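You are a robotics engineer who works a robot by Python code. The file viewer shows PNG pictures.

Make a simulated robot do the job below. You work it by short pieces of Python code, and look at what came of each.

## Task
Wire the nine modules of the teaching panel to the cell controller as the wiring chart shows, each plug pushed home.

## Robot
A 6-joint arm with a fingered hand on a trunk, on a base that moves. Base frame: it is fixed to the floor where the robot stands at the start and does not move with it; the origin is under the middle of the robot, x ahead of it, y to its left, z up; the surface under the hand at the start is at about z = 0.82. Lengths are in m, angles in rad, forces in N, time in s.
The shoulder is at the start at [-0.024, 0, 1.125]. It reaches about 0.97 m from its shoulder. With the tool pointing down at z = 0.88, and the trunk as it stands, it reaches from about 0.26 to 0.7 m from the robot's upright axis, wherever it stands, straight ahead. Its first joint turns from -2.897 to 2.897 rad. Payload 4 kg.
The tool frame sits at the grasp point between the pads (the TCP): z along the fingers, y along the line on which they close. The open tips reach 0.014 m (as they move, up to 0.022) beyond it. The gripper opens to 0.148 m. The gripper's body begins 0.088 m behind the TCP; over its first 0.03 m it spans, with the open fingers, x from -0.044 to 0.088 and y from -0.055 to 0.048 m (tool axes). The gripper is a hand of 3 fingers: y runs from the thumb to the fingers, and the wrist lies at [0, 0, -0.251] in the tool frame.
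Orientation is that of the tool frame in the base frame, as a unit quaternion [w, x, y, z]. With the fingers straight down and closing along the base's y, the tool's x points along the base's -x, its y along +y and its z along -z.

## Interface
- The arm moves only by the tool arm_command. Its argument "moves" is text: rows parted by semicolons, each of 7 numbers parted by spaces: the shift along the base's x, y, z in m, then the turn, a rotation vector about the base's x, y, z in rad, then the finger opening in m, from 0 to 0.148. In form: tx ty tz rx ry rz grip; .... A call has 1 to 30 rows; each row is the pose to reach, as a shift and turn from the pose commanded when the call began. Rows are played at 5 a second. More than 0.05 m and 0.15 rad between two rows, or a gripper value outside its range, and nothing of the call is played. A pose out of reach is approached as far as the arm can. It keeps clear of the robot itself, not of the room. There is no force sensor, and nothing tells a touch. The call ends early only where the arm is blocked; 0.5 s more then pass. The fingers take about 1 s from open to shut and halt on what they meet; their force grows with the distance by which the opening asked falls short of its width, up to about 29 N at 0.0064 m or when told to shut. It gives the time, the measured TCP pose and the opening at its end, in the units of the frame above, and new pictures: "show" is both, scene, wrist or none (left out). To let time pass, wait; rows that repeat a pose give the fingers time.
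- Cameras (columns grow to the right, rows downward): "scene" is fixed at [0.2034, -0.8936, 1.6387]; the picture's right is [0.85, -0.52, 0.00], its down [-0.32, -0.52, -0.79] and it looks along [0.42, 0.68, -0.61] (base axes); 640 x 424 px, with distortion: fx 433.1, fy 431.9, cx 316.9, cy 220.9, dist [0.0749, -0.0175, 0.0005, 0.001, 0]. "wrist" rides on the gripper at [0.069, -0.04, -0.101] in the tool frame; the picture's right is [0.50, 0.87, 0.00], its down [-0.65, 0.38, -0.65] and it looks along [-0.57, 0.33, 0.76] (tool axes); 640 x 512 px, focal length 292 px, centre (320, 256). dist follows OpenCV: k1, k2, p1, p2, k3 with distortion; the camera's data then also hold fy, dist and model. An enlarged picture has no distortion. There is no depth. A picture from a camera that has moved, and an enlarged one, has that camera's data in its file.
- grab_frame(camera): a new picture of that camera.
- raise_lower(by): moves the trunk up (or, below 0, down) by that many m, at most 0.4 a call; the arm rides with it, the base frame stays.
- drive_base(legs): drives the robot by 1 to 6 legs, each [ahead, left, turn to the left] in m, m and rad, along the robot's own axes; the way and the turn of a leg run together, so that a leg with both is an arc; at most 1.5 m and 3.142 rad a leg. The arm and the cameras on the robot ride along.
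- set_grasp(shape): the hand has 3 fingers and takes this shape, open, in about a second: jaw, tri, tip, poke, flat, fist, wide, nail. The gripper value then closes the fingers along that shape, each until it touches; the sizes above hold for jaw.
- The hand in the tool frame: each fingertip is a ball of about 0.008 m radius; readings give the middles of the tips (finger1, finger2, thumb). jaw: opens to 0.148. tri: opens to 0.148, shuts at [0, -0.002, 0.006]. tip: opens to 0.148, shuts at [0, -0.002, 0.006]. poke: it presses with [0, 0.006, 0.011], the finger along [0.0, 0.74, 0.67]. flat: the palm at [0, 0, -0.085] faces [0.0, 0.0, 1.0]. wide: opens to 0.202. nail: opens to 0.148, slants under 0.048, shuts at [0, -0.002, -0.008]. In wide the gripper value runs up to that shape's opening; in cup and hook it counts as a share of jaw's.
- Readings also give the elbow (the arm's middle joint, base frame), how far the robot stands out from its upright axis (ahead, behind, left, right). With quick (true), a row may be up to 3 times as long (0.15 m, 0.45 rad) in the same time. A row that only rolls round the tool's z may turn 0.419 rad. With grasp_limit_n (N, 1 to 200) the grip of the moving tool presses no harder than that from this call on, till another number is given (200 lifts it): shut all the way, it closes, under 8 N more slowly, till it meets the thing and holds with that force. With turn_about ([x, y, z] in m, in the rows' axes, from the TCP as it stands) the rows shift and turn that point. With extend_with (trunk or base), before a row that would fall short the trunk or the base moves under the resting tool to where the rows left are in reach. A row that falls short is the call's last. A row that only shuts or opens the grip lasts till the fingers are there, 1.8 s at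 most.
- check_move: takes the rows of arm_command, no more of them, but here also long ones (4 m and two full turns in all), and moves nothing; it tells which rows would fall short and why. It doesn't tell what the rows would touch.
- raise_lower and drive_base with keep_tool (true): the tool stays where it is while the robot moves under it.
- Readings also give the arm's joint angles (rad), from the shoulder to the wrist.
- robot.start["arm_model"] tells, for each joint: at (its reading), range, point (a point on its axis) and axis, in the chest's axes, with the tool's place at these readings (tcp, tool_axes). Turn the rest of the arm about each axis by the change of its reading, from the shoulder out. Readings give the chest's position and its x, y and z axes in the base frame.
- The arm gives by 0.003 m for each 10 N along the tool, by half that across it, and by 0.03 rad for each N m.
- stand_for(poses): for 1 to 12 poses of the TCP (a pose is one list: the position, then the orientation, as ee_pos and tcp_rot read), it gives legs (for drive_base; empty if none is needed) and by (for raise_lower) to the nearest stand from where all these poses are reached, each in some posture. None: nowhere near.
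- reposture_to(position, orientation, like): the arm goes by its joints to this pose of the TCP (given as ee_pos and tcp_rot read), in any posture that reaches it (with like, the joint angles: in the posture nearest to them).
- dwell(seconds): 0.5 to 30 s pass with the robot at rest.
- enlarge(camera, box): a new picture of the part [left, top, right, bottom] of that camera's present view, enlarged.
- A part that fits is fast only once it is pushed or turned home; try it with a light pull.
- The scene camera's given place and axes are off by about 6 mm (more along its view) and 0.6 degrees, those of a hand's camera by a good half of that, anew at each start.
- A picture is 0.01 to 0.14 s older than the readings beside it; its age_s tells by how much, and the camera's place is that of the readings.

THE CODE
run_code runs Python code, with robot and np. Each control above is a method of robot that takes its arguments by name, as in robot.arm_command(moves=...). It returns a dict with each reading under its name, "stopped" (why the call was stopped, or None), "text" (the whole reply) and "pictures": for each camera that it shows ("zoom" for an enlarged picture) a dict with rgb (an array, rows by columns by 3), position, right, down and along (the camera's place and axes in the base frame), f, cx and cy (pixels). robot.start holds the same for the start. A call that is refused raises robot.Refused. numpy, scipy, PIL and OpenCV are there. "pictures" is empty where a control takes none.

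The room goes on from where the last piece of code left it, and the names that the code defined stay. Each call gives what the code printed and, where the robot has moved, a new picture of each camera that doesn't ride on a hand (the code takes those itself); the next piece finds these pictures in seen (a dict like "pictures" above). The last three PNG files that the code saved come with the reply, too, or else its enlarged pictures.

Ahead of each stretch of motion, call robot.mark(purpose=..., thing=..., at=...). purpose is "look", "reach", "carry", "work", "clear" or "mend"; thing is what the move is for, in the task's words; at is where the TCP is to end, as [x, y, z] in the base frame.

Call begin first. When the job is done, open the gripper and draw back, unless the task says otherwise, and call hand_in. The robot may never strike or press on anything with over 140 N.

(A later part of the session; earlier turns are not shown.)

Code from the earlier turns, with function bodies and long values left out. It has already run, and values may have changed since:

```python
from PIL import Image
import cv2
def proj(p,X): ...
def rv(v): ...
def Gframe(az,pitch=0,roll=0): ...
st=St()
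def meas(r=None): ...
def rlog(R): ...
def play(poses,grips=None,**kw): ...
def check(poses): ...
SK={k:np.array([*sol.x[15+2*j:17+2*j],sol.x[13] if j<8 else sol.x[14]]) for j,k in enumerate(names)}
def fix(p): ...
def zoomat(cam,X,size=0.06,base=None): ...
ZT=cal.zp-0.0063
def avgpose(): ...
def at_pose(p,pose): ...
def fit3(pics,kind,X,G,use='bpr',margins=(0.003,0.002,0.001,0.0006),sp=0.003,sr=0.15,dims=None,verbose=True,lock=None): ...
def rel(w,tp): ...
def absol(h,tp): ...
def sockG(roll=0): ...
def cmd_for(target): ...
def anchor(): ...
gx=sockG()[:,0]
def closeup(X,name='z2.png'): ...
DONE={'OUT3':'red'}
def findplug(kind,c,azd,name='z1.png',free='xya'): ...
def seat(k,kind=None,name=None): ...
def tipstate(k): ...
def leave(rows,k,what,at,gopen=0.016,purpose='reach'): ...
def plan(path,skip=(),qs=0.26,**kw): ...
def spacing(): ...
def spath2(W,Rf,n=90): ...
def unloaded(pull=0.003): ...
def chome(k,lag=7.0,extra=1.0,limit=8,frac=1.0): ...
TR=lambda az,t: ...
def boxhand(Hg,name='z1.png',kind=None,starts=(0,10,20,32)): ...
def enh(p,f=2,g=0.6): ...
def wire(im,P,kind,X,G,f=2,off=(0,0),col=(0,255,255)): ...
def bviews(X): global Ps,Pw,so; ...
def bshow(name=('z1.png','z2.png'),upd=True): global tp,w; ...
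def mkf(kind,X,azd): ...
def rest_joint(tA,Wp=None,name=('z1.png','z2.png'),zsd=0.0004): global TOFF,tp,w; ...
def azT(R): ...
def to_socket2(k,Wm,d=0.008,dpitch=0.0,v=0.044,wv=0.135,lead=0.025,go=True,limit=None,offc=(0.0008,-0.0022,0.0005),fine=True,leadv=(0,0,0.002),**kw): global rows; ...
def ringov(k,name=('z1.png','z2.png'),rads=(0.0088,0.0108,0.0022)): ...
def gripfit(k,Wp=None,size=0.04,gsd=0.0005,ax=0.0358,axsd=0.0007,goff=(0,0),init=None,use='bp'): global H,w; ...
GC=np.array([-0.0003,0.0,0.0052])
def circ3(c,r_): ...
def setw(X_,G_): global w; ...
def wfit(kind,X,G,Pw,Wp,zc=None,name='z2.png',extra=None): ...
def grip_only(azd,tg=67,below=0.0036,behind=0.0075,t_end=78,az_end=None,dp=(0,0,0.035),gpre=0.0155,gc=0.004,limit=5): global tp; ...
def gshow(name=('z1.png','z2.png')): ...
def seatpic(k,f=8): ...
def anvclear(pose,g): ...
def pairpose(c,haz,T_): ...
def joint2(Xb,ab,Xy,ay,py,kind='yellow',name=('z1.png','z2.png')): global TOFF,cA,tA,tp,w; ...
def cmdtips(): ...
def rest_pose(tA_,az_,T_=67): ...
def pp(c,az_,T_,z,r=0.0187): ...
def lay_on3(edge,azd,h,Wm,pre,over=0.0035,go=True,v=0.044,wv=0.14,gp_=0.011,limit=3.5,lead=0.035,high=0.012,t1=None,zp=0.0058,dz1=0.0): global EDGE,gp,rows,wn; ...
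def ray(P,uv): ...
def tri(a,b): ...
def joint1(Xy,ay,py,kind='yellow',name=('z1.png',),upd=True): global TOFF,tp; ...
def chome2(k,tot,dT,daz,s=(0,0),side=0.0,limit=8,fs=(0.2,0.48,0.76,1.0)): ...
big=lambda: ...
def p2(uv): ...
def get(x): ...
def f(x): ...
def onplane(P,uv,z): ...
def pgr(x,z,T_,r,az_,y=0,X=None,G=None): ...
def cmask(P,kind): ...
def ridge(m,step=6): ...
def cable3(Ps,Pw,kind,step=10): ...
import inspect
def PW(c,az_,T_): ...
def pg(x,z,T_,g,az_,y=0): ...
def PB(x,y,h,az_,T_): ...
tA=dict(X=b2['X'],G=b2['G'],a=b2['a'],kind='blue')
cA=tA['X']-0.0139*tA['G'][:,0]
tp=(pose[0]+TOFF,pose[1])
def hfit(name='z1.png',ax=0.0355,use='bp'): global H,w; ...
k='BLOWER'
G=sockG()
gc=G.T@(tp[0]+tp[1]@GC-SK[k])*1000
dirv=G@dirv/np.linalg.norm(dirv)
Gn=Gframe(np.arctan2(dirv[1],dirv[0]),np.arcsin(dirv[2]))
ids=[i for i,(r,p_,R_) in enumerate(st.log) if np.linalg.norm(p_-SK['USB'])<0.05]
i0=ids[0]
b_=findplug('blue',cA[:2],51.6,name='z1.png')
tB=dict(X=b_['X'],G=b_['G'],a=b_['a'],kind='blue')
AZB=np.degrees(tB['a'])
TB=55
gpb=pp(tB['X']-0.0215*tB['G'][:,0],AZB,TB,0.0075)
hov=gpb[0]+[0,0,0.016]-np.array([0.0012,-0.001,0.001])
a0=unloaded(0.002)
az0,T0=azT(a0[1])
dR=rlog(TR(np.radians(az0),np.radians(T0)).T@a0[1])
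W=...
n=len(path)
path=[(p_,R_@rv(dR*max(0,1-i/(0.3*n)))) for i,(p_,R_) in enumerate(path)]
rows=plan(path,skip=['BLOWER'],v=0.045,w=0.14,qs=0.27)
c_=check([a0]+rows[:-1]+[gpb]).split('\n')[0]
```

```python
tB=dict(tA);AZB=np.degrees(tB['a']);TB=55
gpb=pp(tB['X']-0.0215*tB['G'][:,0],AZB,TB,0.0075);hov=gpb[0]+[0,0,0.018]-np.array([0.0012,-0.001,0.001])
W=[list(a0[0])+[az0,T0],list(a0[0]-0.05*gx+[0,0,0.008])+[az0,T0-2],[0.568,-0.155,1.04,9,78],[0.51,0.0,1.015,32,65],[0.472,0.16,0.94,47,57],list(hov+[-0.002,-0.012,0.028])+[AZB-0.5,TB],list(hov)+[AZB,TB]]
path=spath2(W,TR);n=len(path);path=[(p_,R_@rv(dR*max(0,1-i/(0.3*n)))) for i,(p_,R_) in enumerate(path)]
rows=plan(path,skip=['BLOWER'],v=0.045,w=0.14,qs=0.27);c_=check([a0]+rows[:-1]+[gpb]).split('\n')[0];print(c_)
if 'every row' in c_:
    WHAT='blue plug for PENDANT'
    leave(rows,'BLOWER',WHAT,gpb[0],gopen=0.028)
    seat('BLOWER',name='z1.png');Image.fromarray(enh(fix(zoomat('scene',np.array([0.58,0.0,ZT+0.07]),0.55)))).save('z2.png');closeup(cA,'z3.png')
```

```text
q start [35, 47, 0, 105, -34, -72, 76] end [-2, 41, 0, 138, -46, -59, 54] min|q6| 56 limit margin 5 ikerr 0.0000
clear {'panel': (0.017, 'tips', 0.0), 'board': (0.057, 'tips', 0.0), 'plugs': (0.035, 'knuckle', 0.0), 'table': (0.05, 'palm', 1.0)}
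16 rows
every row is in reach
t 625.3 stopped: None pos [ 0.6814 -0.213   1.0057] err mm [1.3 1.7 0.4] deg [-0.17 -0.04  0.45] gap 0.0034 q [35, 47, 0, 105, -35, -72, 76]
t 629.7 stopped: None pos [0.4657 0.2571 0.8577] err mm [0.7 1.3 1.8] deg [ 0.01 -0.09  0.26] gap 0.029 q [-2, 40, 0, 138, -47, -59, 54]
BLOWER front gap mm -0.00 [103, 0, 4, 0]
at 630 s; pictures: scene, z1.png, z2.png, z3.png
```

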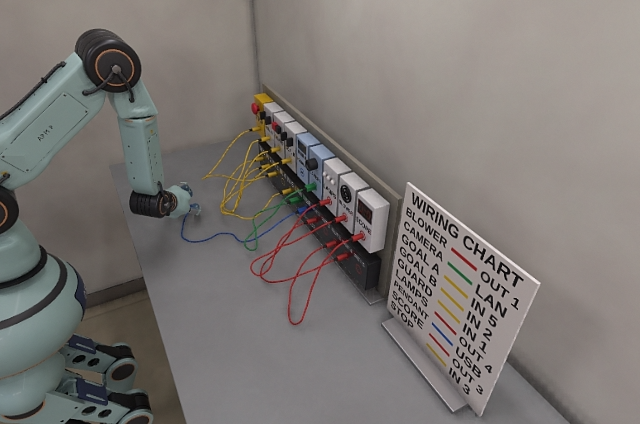

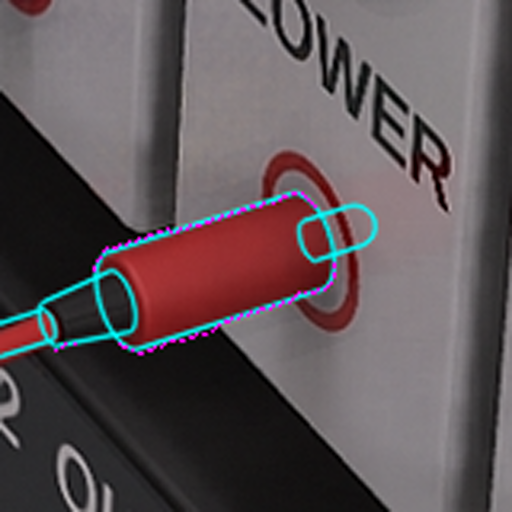

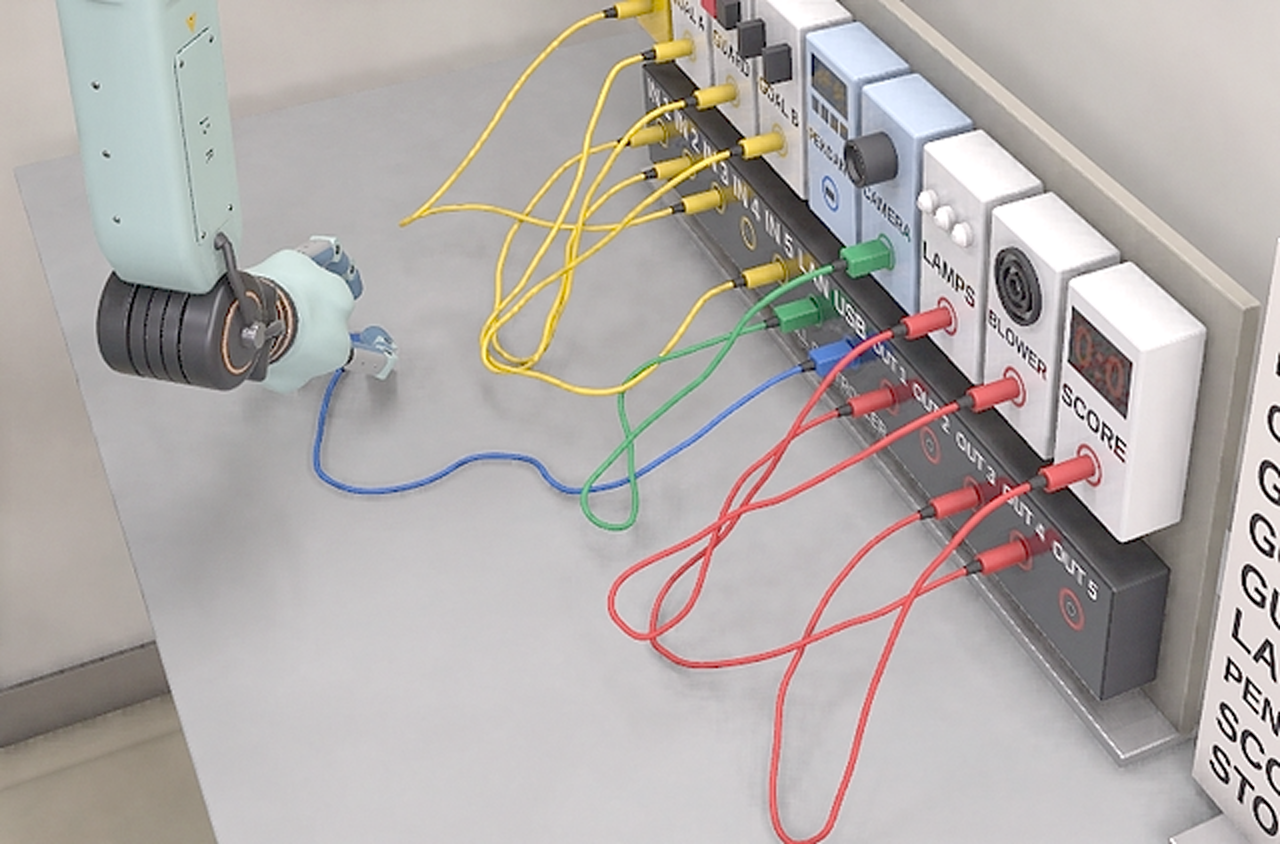

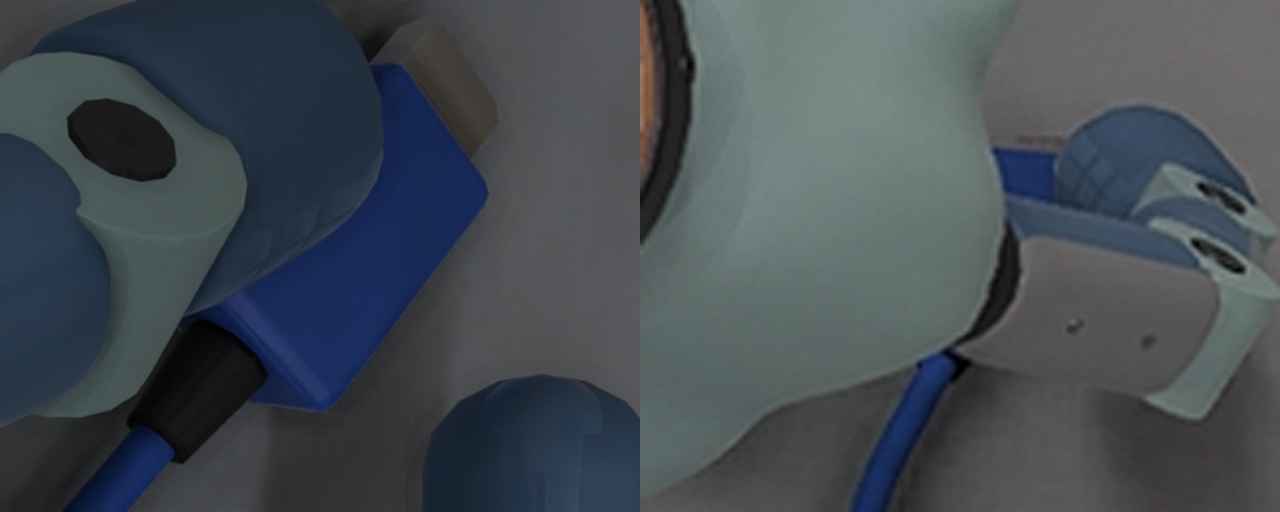

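```python
k='PENDANT';tgt=dict(tB);pose=avgpose();TOFF=np.array([0.001,-0.0008,0.0006]);tp=(pose[0]+TOFF,pose[1])
p=zoomat('wrist',tB['X']-0.014*tB['G'][:,0],0.065);Pw=at_pose(p,tp)
w=fit3([Pw],'blue',tB['X'],tB['G'],use='br',margins=(0.004,0.002,0.001,0.0006),lock=[2,3,4])
print('vs earlier',np.round((w['X']-tB['X'])*1000,1),'true-cmd',np.round((tp[0]-st.p)*1000,1))
w2=fit3([Pw],'blue',w['X'],w['G'],use='bpr',margins=(0.001,0.0006),lock=[3,4])
print('tips rel plug mm',[np.round(w['G'].T@(tp[0]+tp[1]@np.array(t_)-w['X'])*1000,1).tolist() for t_ in st.r['fingertips']])
Image.fromarray(wire(enh(Pw),Pw,'blue',w['X'],w['G'])).save('z1.png')
Ps=fix(zoomat('scene',SK[k]));o=proj(Ps,SK[k]).astype(int)-[80,90];Image.fromarray(cv2.resize(enh(Ps,1)[o[1]:o[1]+128,o[0]:o[0]+160],None,fx=6,fy=6,interpolation=cv2.INTER_CUBIC)).save('z2.png')
```

```text
blue front [0.4786 0.272  0.8274] az 51.2 pitch -0.0 roll -0.0 res 0.02 [[88, 0, 24, 0]] sd mm [0.1  0.09 0.01] deg [0.  0.  0.2] {}
vs earlier [-0.1  1.3 -0. ] true-cmd [ 1.6 -0.2  2.2]
blue front [0.4804 0.2718 0.8252] az 50.8 pitch -0.0 roll -0.0 res 0.03 [[88, 53, 24, 0]] sd mm [0.23 0.24 0.37] deg [0.  0.  0.2] {}
tips rel plug mm [[-2.8, -1.0, 46.1], [-21.2, -19.7, 18.6], [-21.8, 18.1, 18.4]]
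at 630 s; pictures: z1.png, z2.png
```

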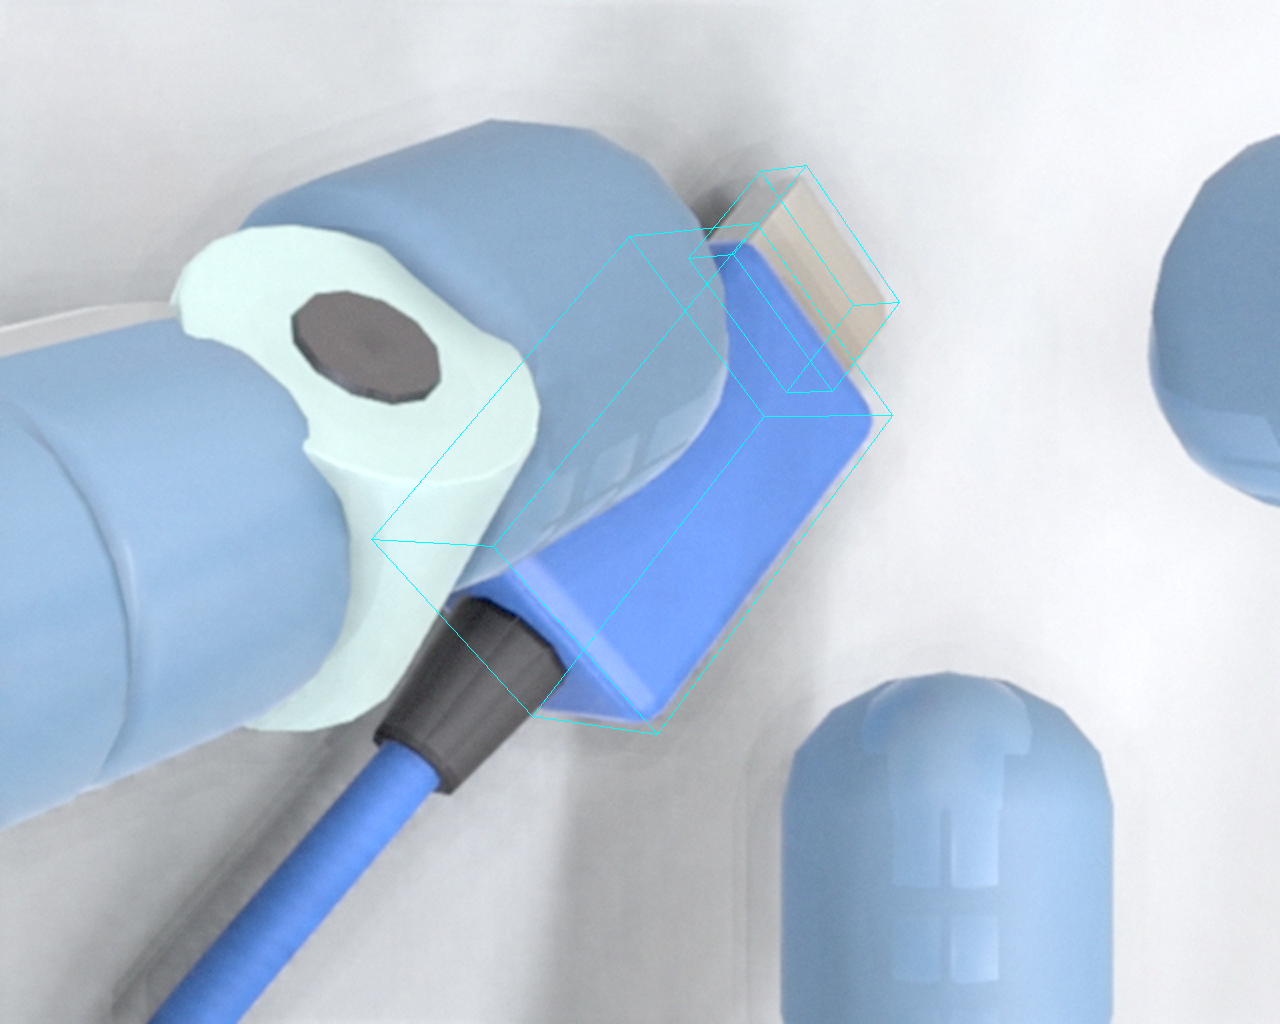

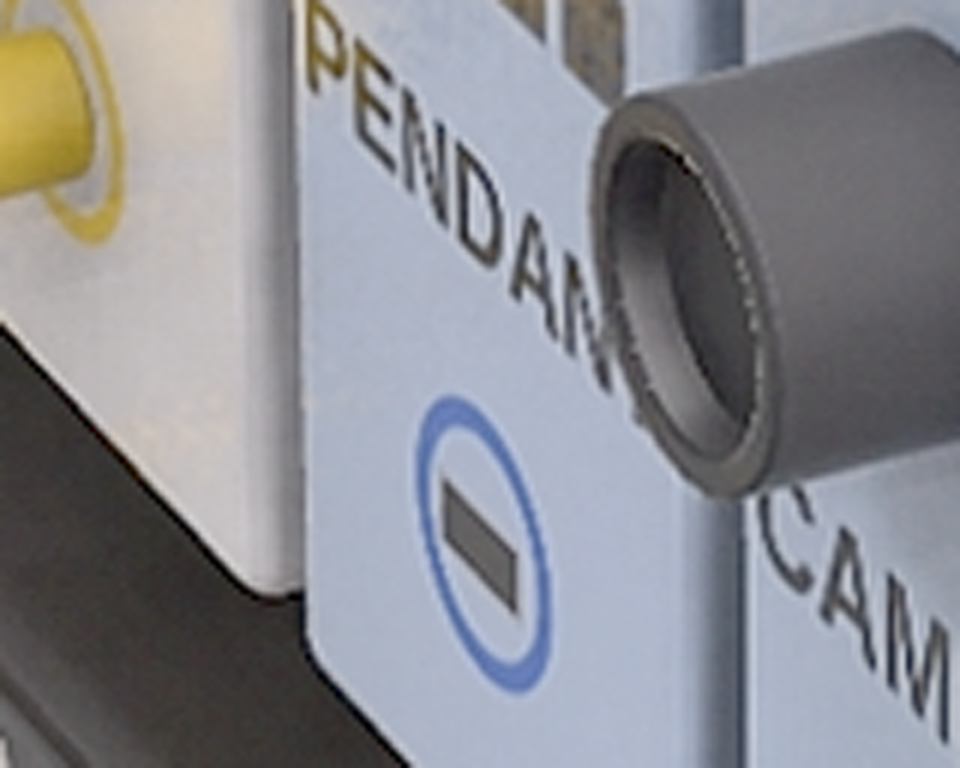

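```python
anchor();Xf,G1=w['X'].copy(),w['G'].copy();AZB=np.degrees(w['a']);wB=dict(w)
def ppc(x,h,T_,y=0): return cmd_for(pp(Xf+x*0.001*G1[:,0]+y*0.001*G1[:,1],AZB,T_,h*0.001))
e_=ppc(-21.5,7.2,56);rows=[ppc(-21.5,16,55.6),ppc(-21.5,9.5,56),e_,e_,e_,e_,e_];gs=[0.028,0.028,0.026,0.013,0.013,0.013,0.013]
c_=check(rows).split('\n')[0];print(c_)
robot.mark(purpose='reach',thing=WHAT,at=[float(x) for x in e_[0]])
play(rows,gs,grasp_limit_n=7.5);print(st.r['fingertips'],'spacing %.1f'%spacing())
pose=avgpose();tp=(pose[0]+TOFF,pose[1]);Pw=at_pose(zoomat('wrist',Xf-0.014*G1[:,0],0.06),tp)
w=fit3([Pw],'blue',Xf,G1,use='br',margins=(0.003,0.002,0.001,0.0006),lock=[2,3,4])
print('tips rel plug mm',[np.round(w['G'].T@(tp[0]+tp[1]@np.array(t_)-w['X'])*1000,1).tolist() for t_ in st.r['fingertips']])
Image.fromarray(wire(enh(Pw),Pw,'blue',w['X'],w['G'])).save('z1.png')
```

```text
every row is in reach
t 631.9 stopped: None pos [0.4637 0.2556 0.8379] err mm [-0.6 -0.7  1.5] deg [-0.05  0.12  0.4 ] gap 0.0218 q [-2, 44, 0, 137, -45, -62, 52]
[[0.0107, 0.0058, 0.0034], [-0.0142, 0.009, 0.0055], [-0.0006, -0.016, 0.0049]] spacing 28.5
blue front [0.4794 0.2715 0.8274] az 51.0 pitch -0.0 roll -0.0 res 0.08 [[39, 0, 36, 0]] sd mm [0.11 0.17 0.01] deg [0.  0.  0.3] {}
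tips rel plug mm [[-11.7, 1.0, 19.4], [-21.1, -14.2, 1.6], [-22.1, 14.2, 1.4]]
at 632 s; pictures: scene, z1.png
```

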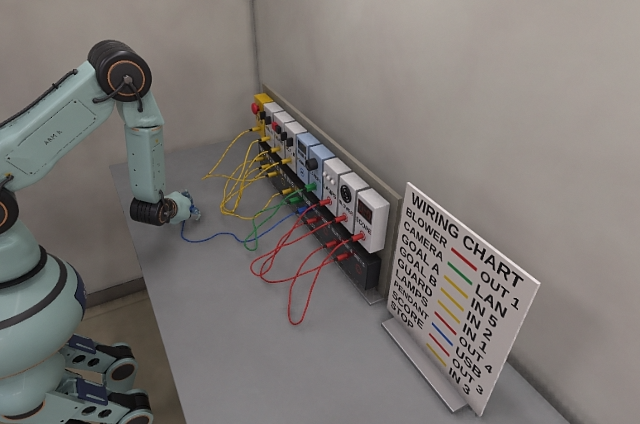

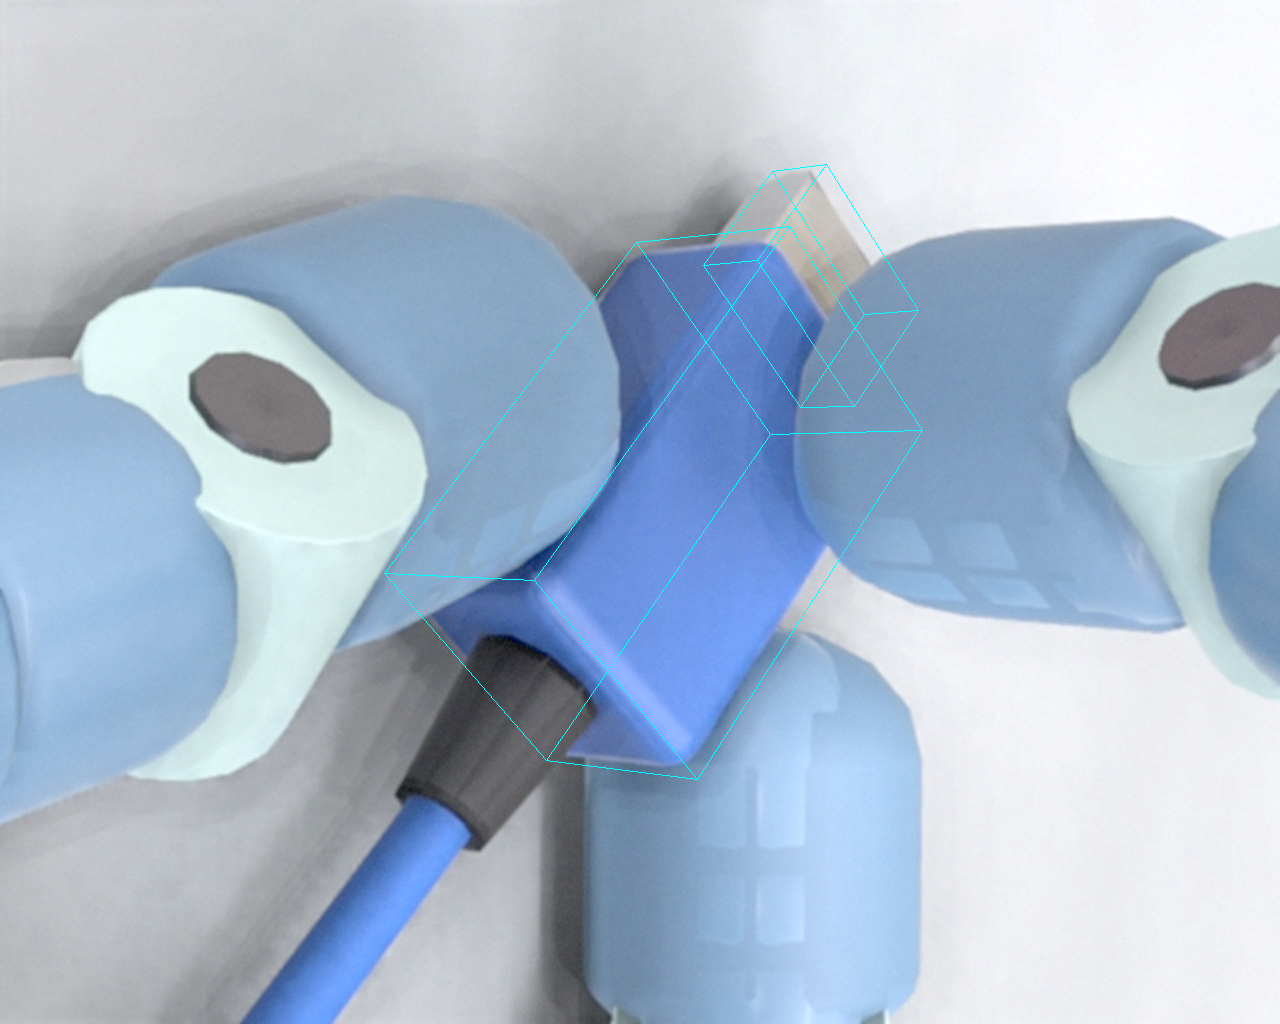

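```python
Hg=rel(w,tp);a_=(st.p.copy(),st.R.copy())
play([a_,a_],[0.006,0.006],grasp_limit_n=7.5);print(st.r['fingertips'],'spacing %.1f'%spacing())
pose=avgpose();tp=(pose[0]+TOFF,pose[1]);Pw=at_pose(zoomat('wrist',Xf-0.014*G1[:,0],0.06),tp)
w=fit3([Pw],'blue',w['X'],w['G'],use='br',margins=(0.003,0.002,0.001,0.0006),lock=[2,3,4])
print('tips rel plug mm',[np.round(w['G'].T@(tp[0]+tp[1]@np.array(t_)-w['X'])*1000,1).tolist() for t_ in st.r['fingertips']])
Image.fromarray(wire(enh(Pw),Pw,'blue',w['X'],w['G'])).save('z1.png')
```

```text
t 632.4 stopped: None pos [0.4634 0.2559 0.8376] err mm [-0.9 -0.4  1.2] deg [-0.05  0.12  0.4 ] gap 0.0208 q [-2, 44, 0, 137, -45, -62, 52]
[[0.0067, 0.0039, 0.0023], [-0.0126, 0.0091, 0.0047], [0.0, -0.0161, 0.0035]] spacing 28.2
blue front [0.4797 0.2717 0.8274] az 51.4 pitch -0.0 roll -0.0 res 0.05 [[27, 0, 35, 0]] sd mm [0.11 0.2  0.01] deg [0.  0.  0.4] {}
tips rel plug mm [[-15.3, 1.1, 16.1], [-21.3, -13.0, 3.0], [-23.2, 15.1, 2.4]]
at 632 s; pictures: scene, z1.png
```

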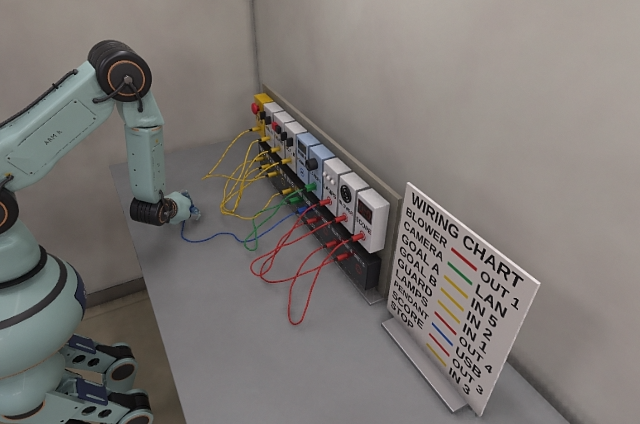

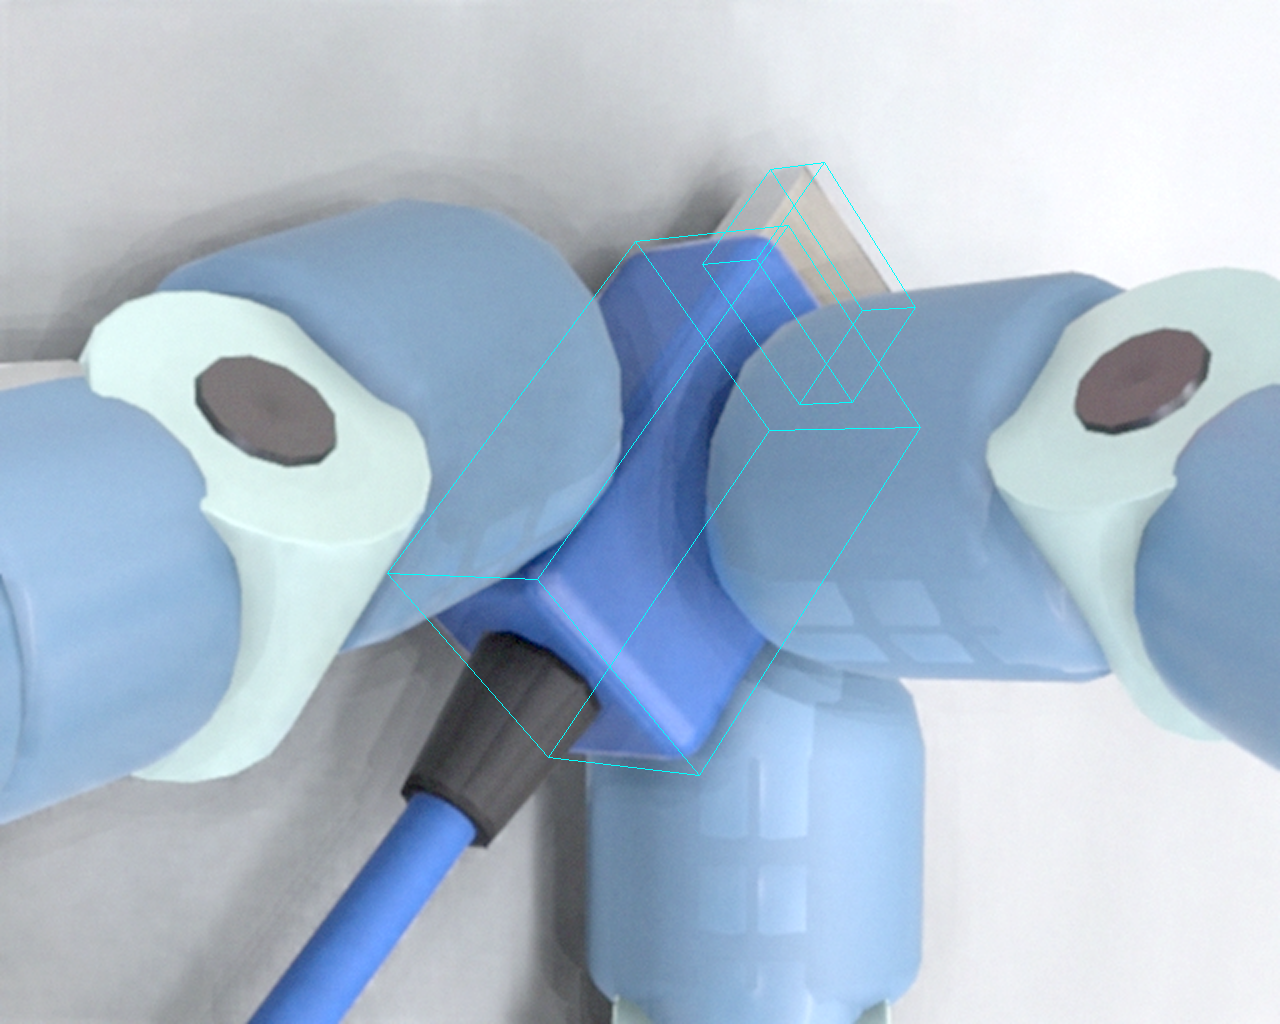

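```python
Hg=rel(w,tp);R0_=st.R.copy();p0_=st.p.copy()
rows=[(p0_+[0,0,0.007],R0_),(p0_+[0.0,-0.006,0.026],R0_),(p0_+[0.001,-0.026,0.048],rv([0,0,-0.01])@R0_),(p0_+[0.003,-0.045,0.06],rv([0,0,-0.02])@R0_)]
c_=check(rows).split('\n')[0];print(c_)
robot.mark(purpose='carry',thing=WHAT,at=[0.70,0.018,1.017])
play(rows);print(st.r['fingertips'],'spacing %.1f'%spacing())
H=boxhand(Hg,starts=(-10,0,10,20));pose=avgpose();tp=(pose[0]+TOFF,pose[1]);setw(*absol(H,tp));print(np.degrees([w['a'],w['p']]))
closeup(st.p,'z2.png');Image.fromarray(enh(fix(zoomat('scene',np.array([0.52,0.1,ZT+0.05]),0.45)))).save('z3.png')
```

```text
every row is in reach
t 633.7 stopped: None pos [0.4671 0.2127 0.8964] err mm [-0.2  1.4  0. ] deg [-0.08  0.04  0.2 ] gap 0.0194 q [5, 33, 0, 141, -54, -57, 59]
[[0.0111, 0.0068, 0.0041], [-0.0146, 0.008, 0.005], [0.0002, -0.017, 0.0059]] spacing 29.1
[103, 103, 103, 103] turn since pick (roll,pitch down,yaw) [-0.5  2.8 -5.8] tips [[-12.8, 1.0, 22.8], [-21.9, -13.7, 3.7], [-23.8, 15.3, 3.8]]
[44.3512 -2.7914]
at 634 s; pictures: scene, z1.png, z2.png, z3.png
```

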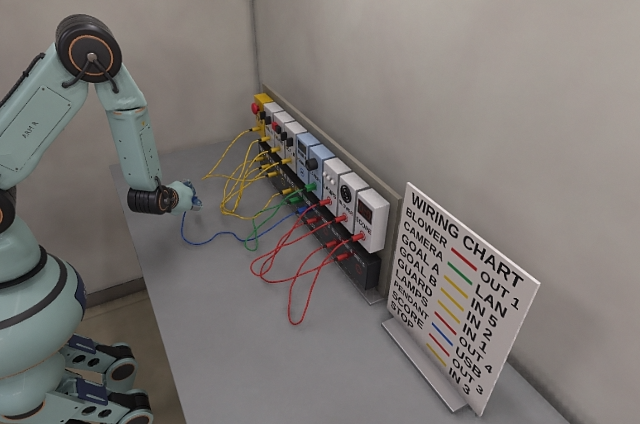

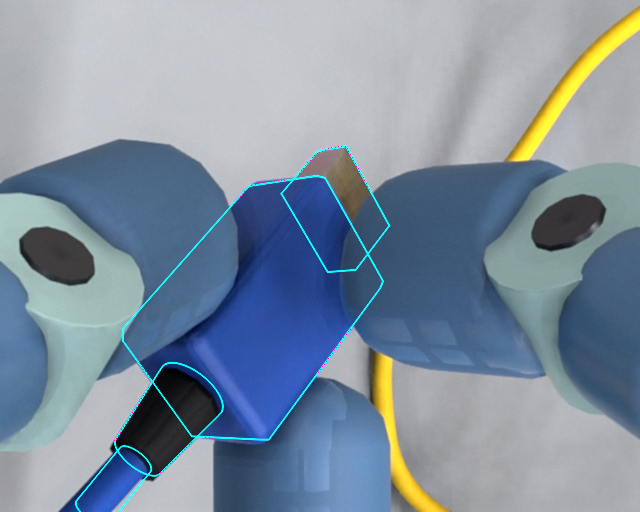

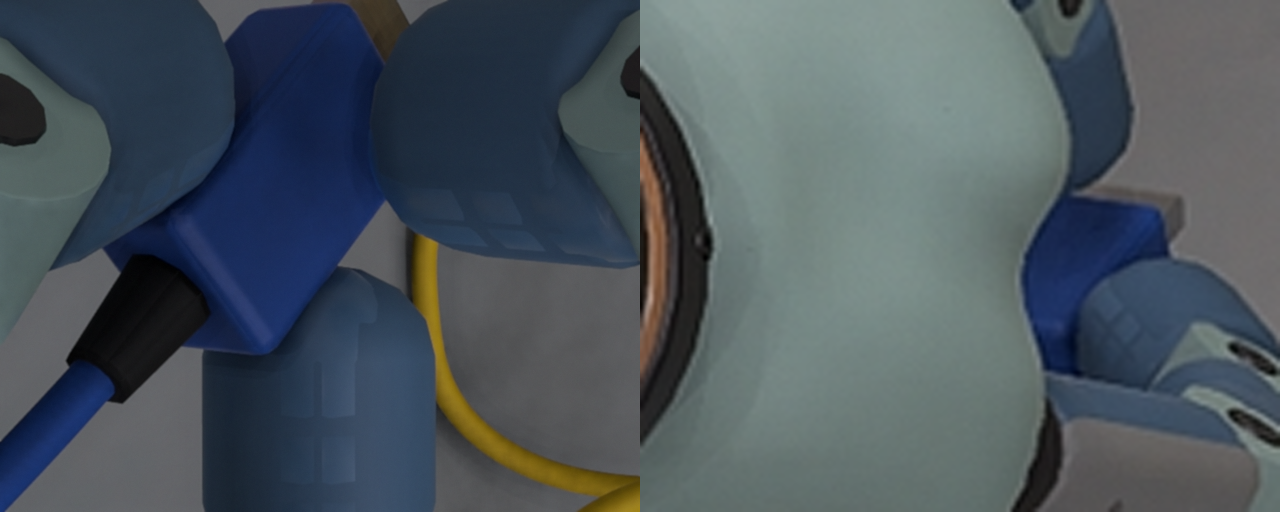

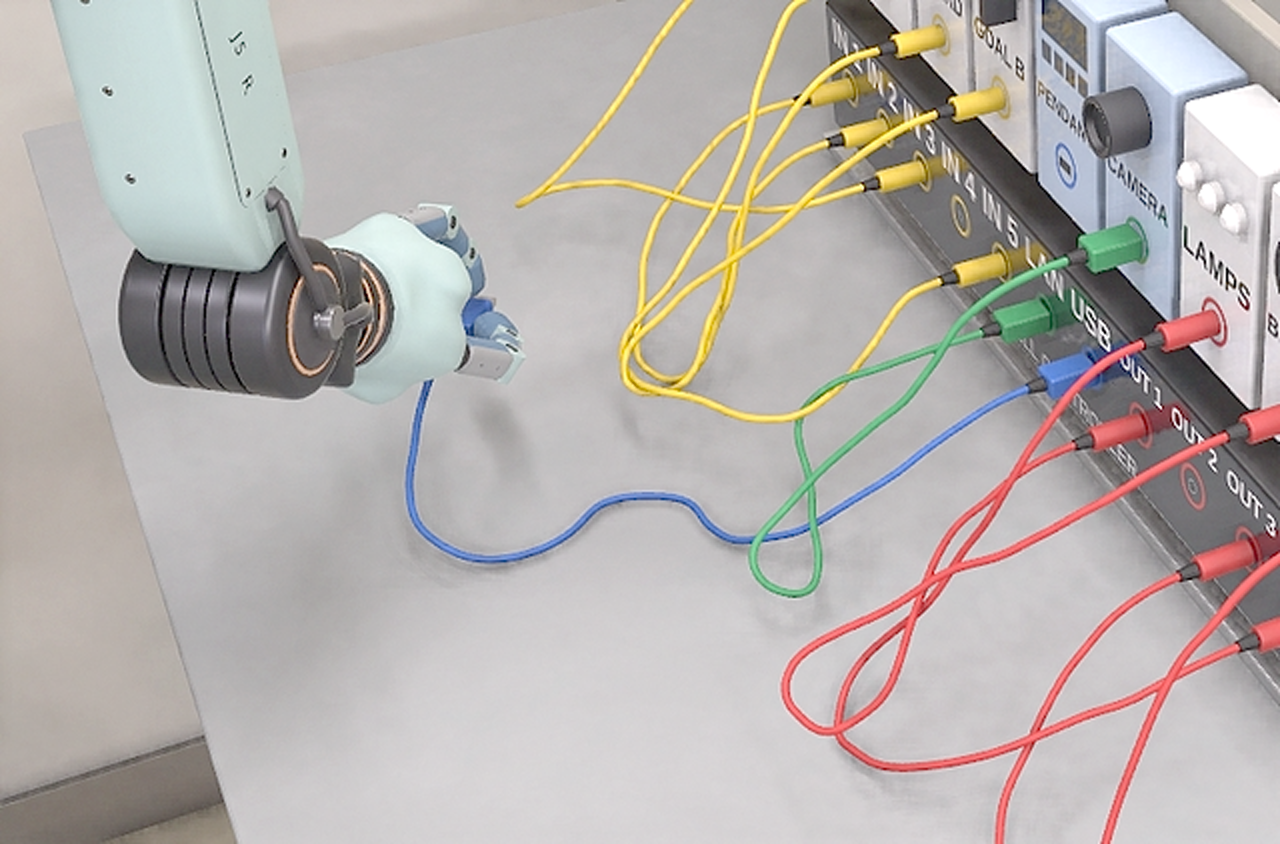

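```python
Wm=[[0.483,0.135,0.945,45,56],[0.535,0.055,0.995,26,57],[0.61,0.027,1.016,7,58]]
to_socket2(k,Wm,d=0.011,offc=(0.0003,-0.0005,0.001),go=False,fine=False,v=0.04,wv=0.12)
```

```text
q start [5, 33, 0, 141, -54, -58, 59] end [9, 25, 0, 115, -21, -28, 75] min|q6| 28 limit margin 6 ikerr 0.0000
clear {'panel': (0.02, 'tips', 1.0), 'knobs': (0.033, 'knuckle', 1.0), 'plugs': (0.036, 'knuckle', 1.0)}
12 rows
every row is in reach pin to face [259. 250. 238. 221. 200. 177. 152. 127.  93.  54.  23.  11.] end az,T [ 1.7 58.7]
[[0.47, 0.195, 0.907, 49], [0.476, 0.163, 0.927, 47], [0.484, 0.131, 0.948, 44], [0.498, 0.1, 0.967, 39], [0.514, 0.075, 0.982, 32], [0.535, 0.055, 0.995, 26], [0.557, 0.042, 1.004, 19], [0.581, 0.033, 1.01, 12], [0.614, 0.026, 1.017, 6], [0.652, 0.023, 1.02, 2], [0.683, 0.02, 1.02, 1], [0.695, 0.02, 1.018, 1]]
at 634 s; pictures: scene
```

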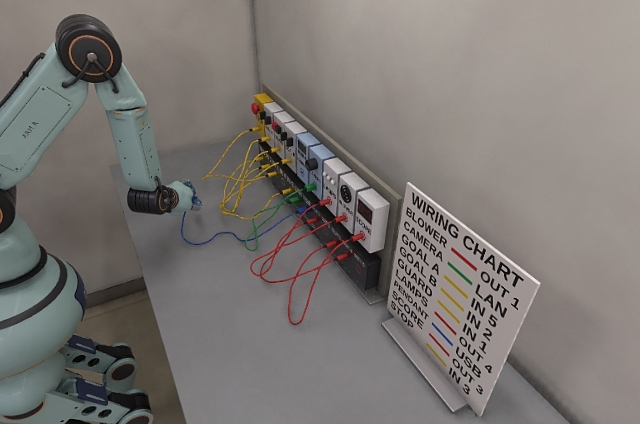

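```python
H0=H
to_socket2(k,Wm,d=0.011,offc=(0.0003,-0.0005,0.001),fine=False,v=0.04,wv=0.12)
H=boxhand(H0,name='z3.png',starts=(-10,0,10,20));bshow()
```

```text
q start [5, 33, 0, 141, -54, -58, 59] end [9, 25, 0, 115, -21, -28, 75] min|q6| 28 limit margin 6 ikerr 0.0000
clear {'panel': (0.02, 'tips', 1.0), 'knobs': (0.033, 'knuckle', 1.0), 'plugs': (0.036, 'knuckle', 1.0)}
12 rows
every row is in reach pin to face [259. 250. 238. 221. 200. 177. 152. 127.  93.  54.  23.  11.] end az,T [ 1.7 58.7]
t 636.6 stopped: None pos [0.6951 0.0203 1.0183] err mm [ 0.1  0.7 -0.2] deg [-0.01  0.04  0.35] gap 0.0193 q [9, 25, 0, 115, -21, -28, 75]
[[0.0071, 0.0037, 0.0015], [-0.0137, 0.0093, 0.0064], [0.0008, -0.0166, 0.0055]] spacing 29.7
[62, 61, 61, 59] turn since pick (roll,pitch down,yaw) [ 1.4 -9.3  7.9] tips [[-14.7, 1.5, 18.4], [-21.5, -13.7, 3.9], [-21.2, 16.0, 3.8]]
true [0.6959 0.0205 1.0193] true-cmd mm [0.89 0.9  0.8 ] [-0.13  0.05  0.28] 6
tips rel plug mm [[-14.7, 1.5, 18.4], [-21.5, -13.7, 3.9], [-21.2, 16.0, 3.8]]
TIP [-10.89   5.22   5.25] tail [-50.4  -0.5  -1.3] front gap 19.39 roll,pitch(down+),yaw [ 1.3 -9.2  8.2]
axial true-cmd 0.82
at 637 s; pictures: scene, z3.png, z1.png, z2.png
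```

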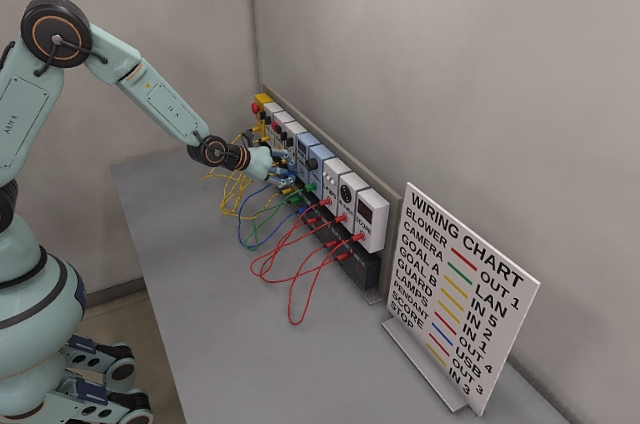

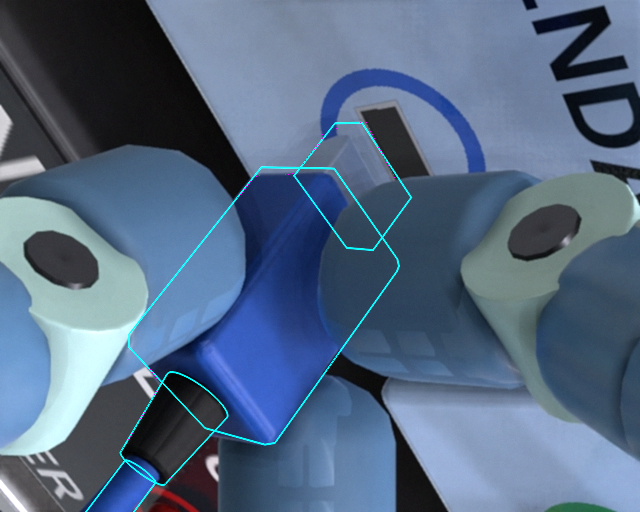

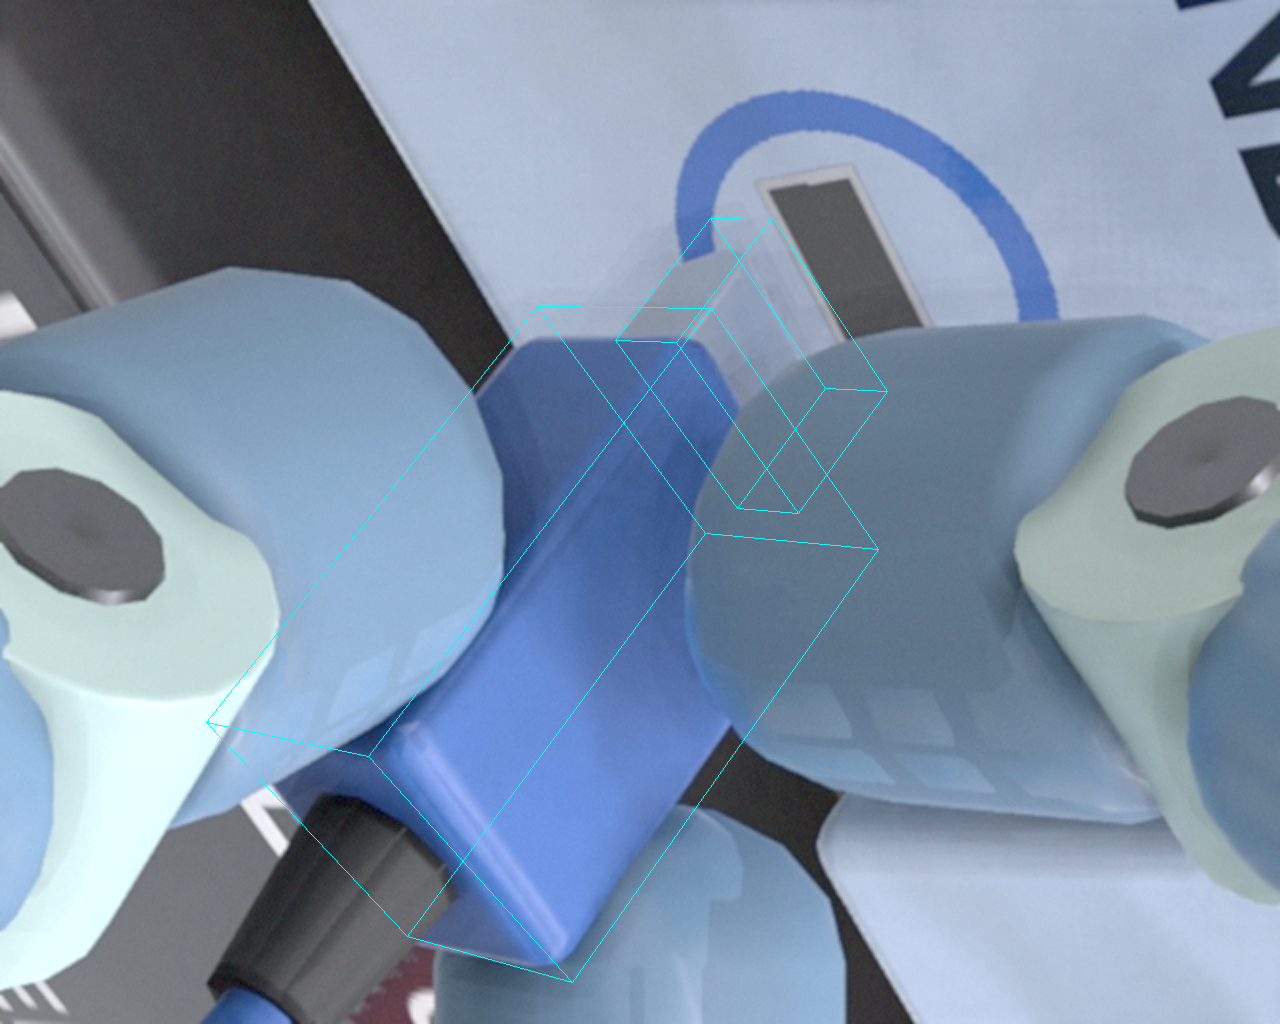

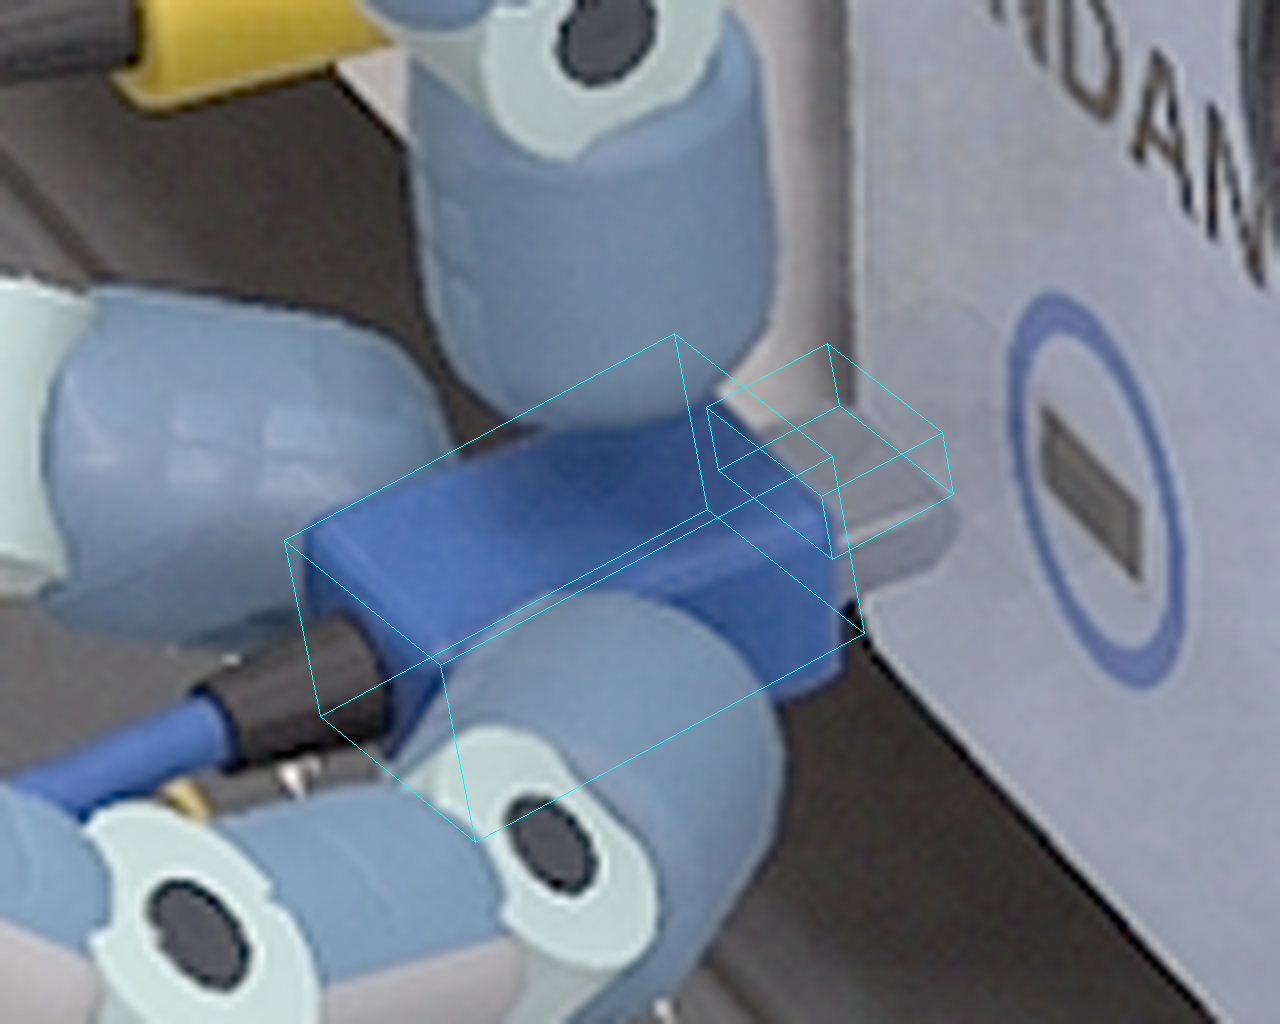

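```python
a_,b_=bviews(w['X'])
def clahe(im):
    l=cv2.cvtColor(im,cv2.COLOR_RGB2LAB);l[...,0]=cv2.createCLAHE(2.5,(4,4)).apply(l[...,0]);return cv2.cvtColor(l,cv2.COLOR_LAB2RGB)
Image.fromarray(clahe(a_)).save('z1.png');Image.fromarray(clahe(b_)).save('z2.png')
```

```text
at 637 s; pictures: z1.png, z2.png
```

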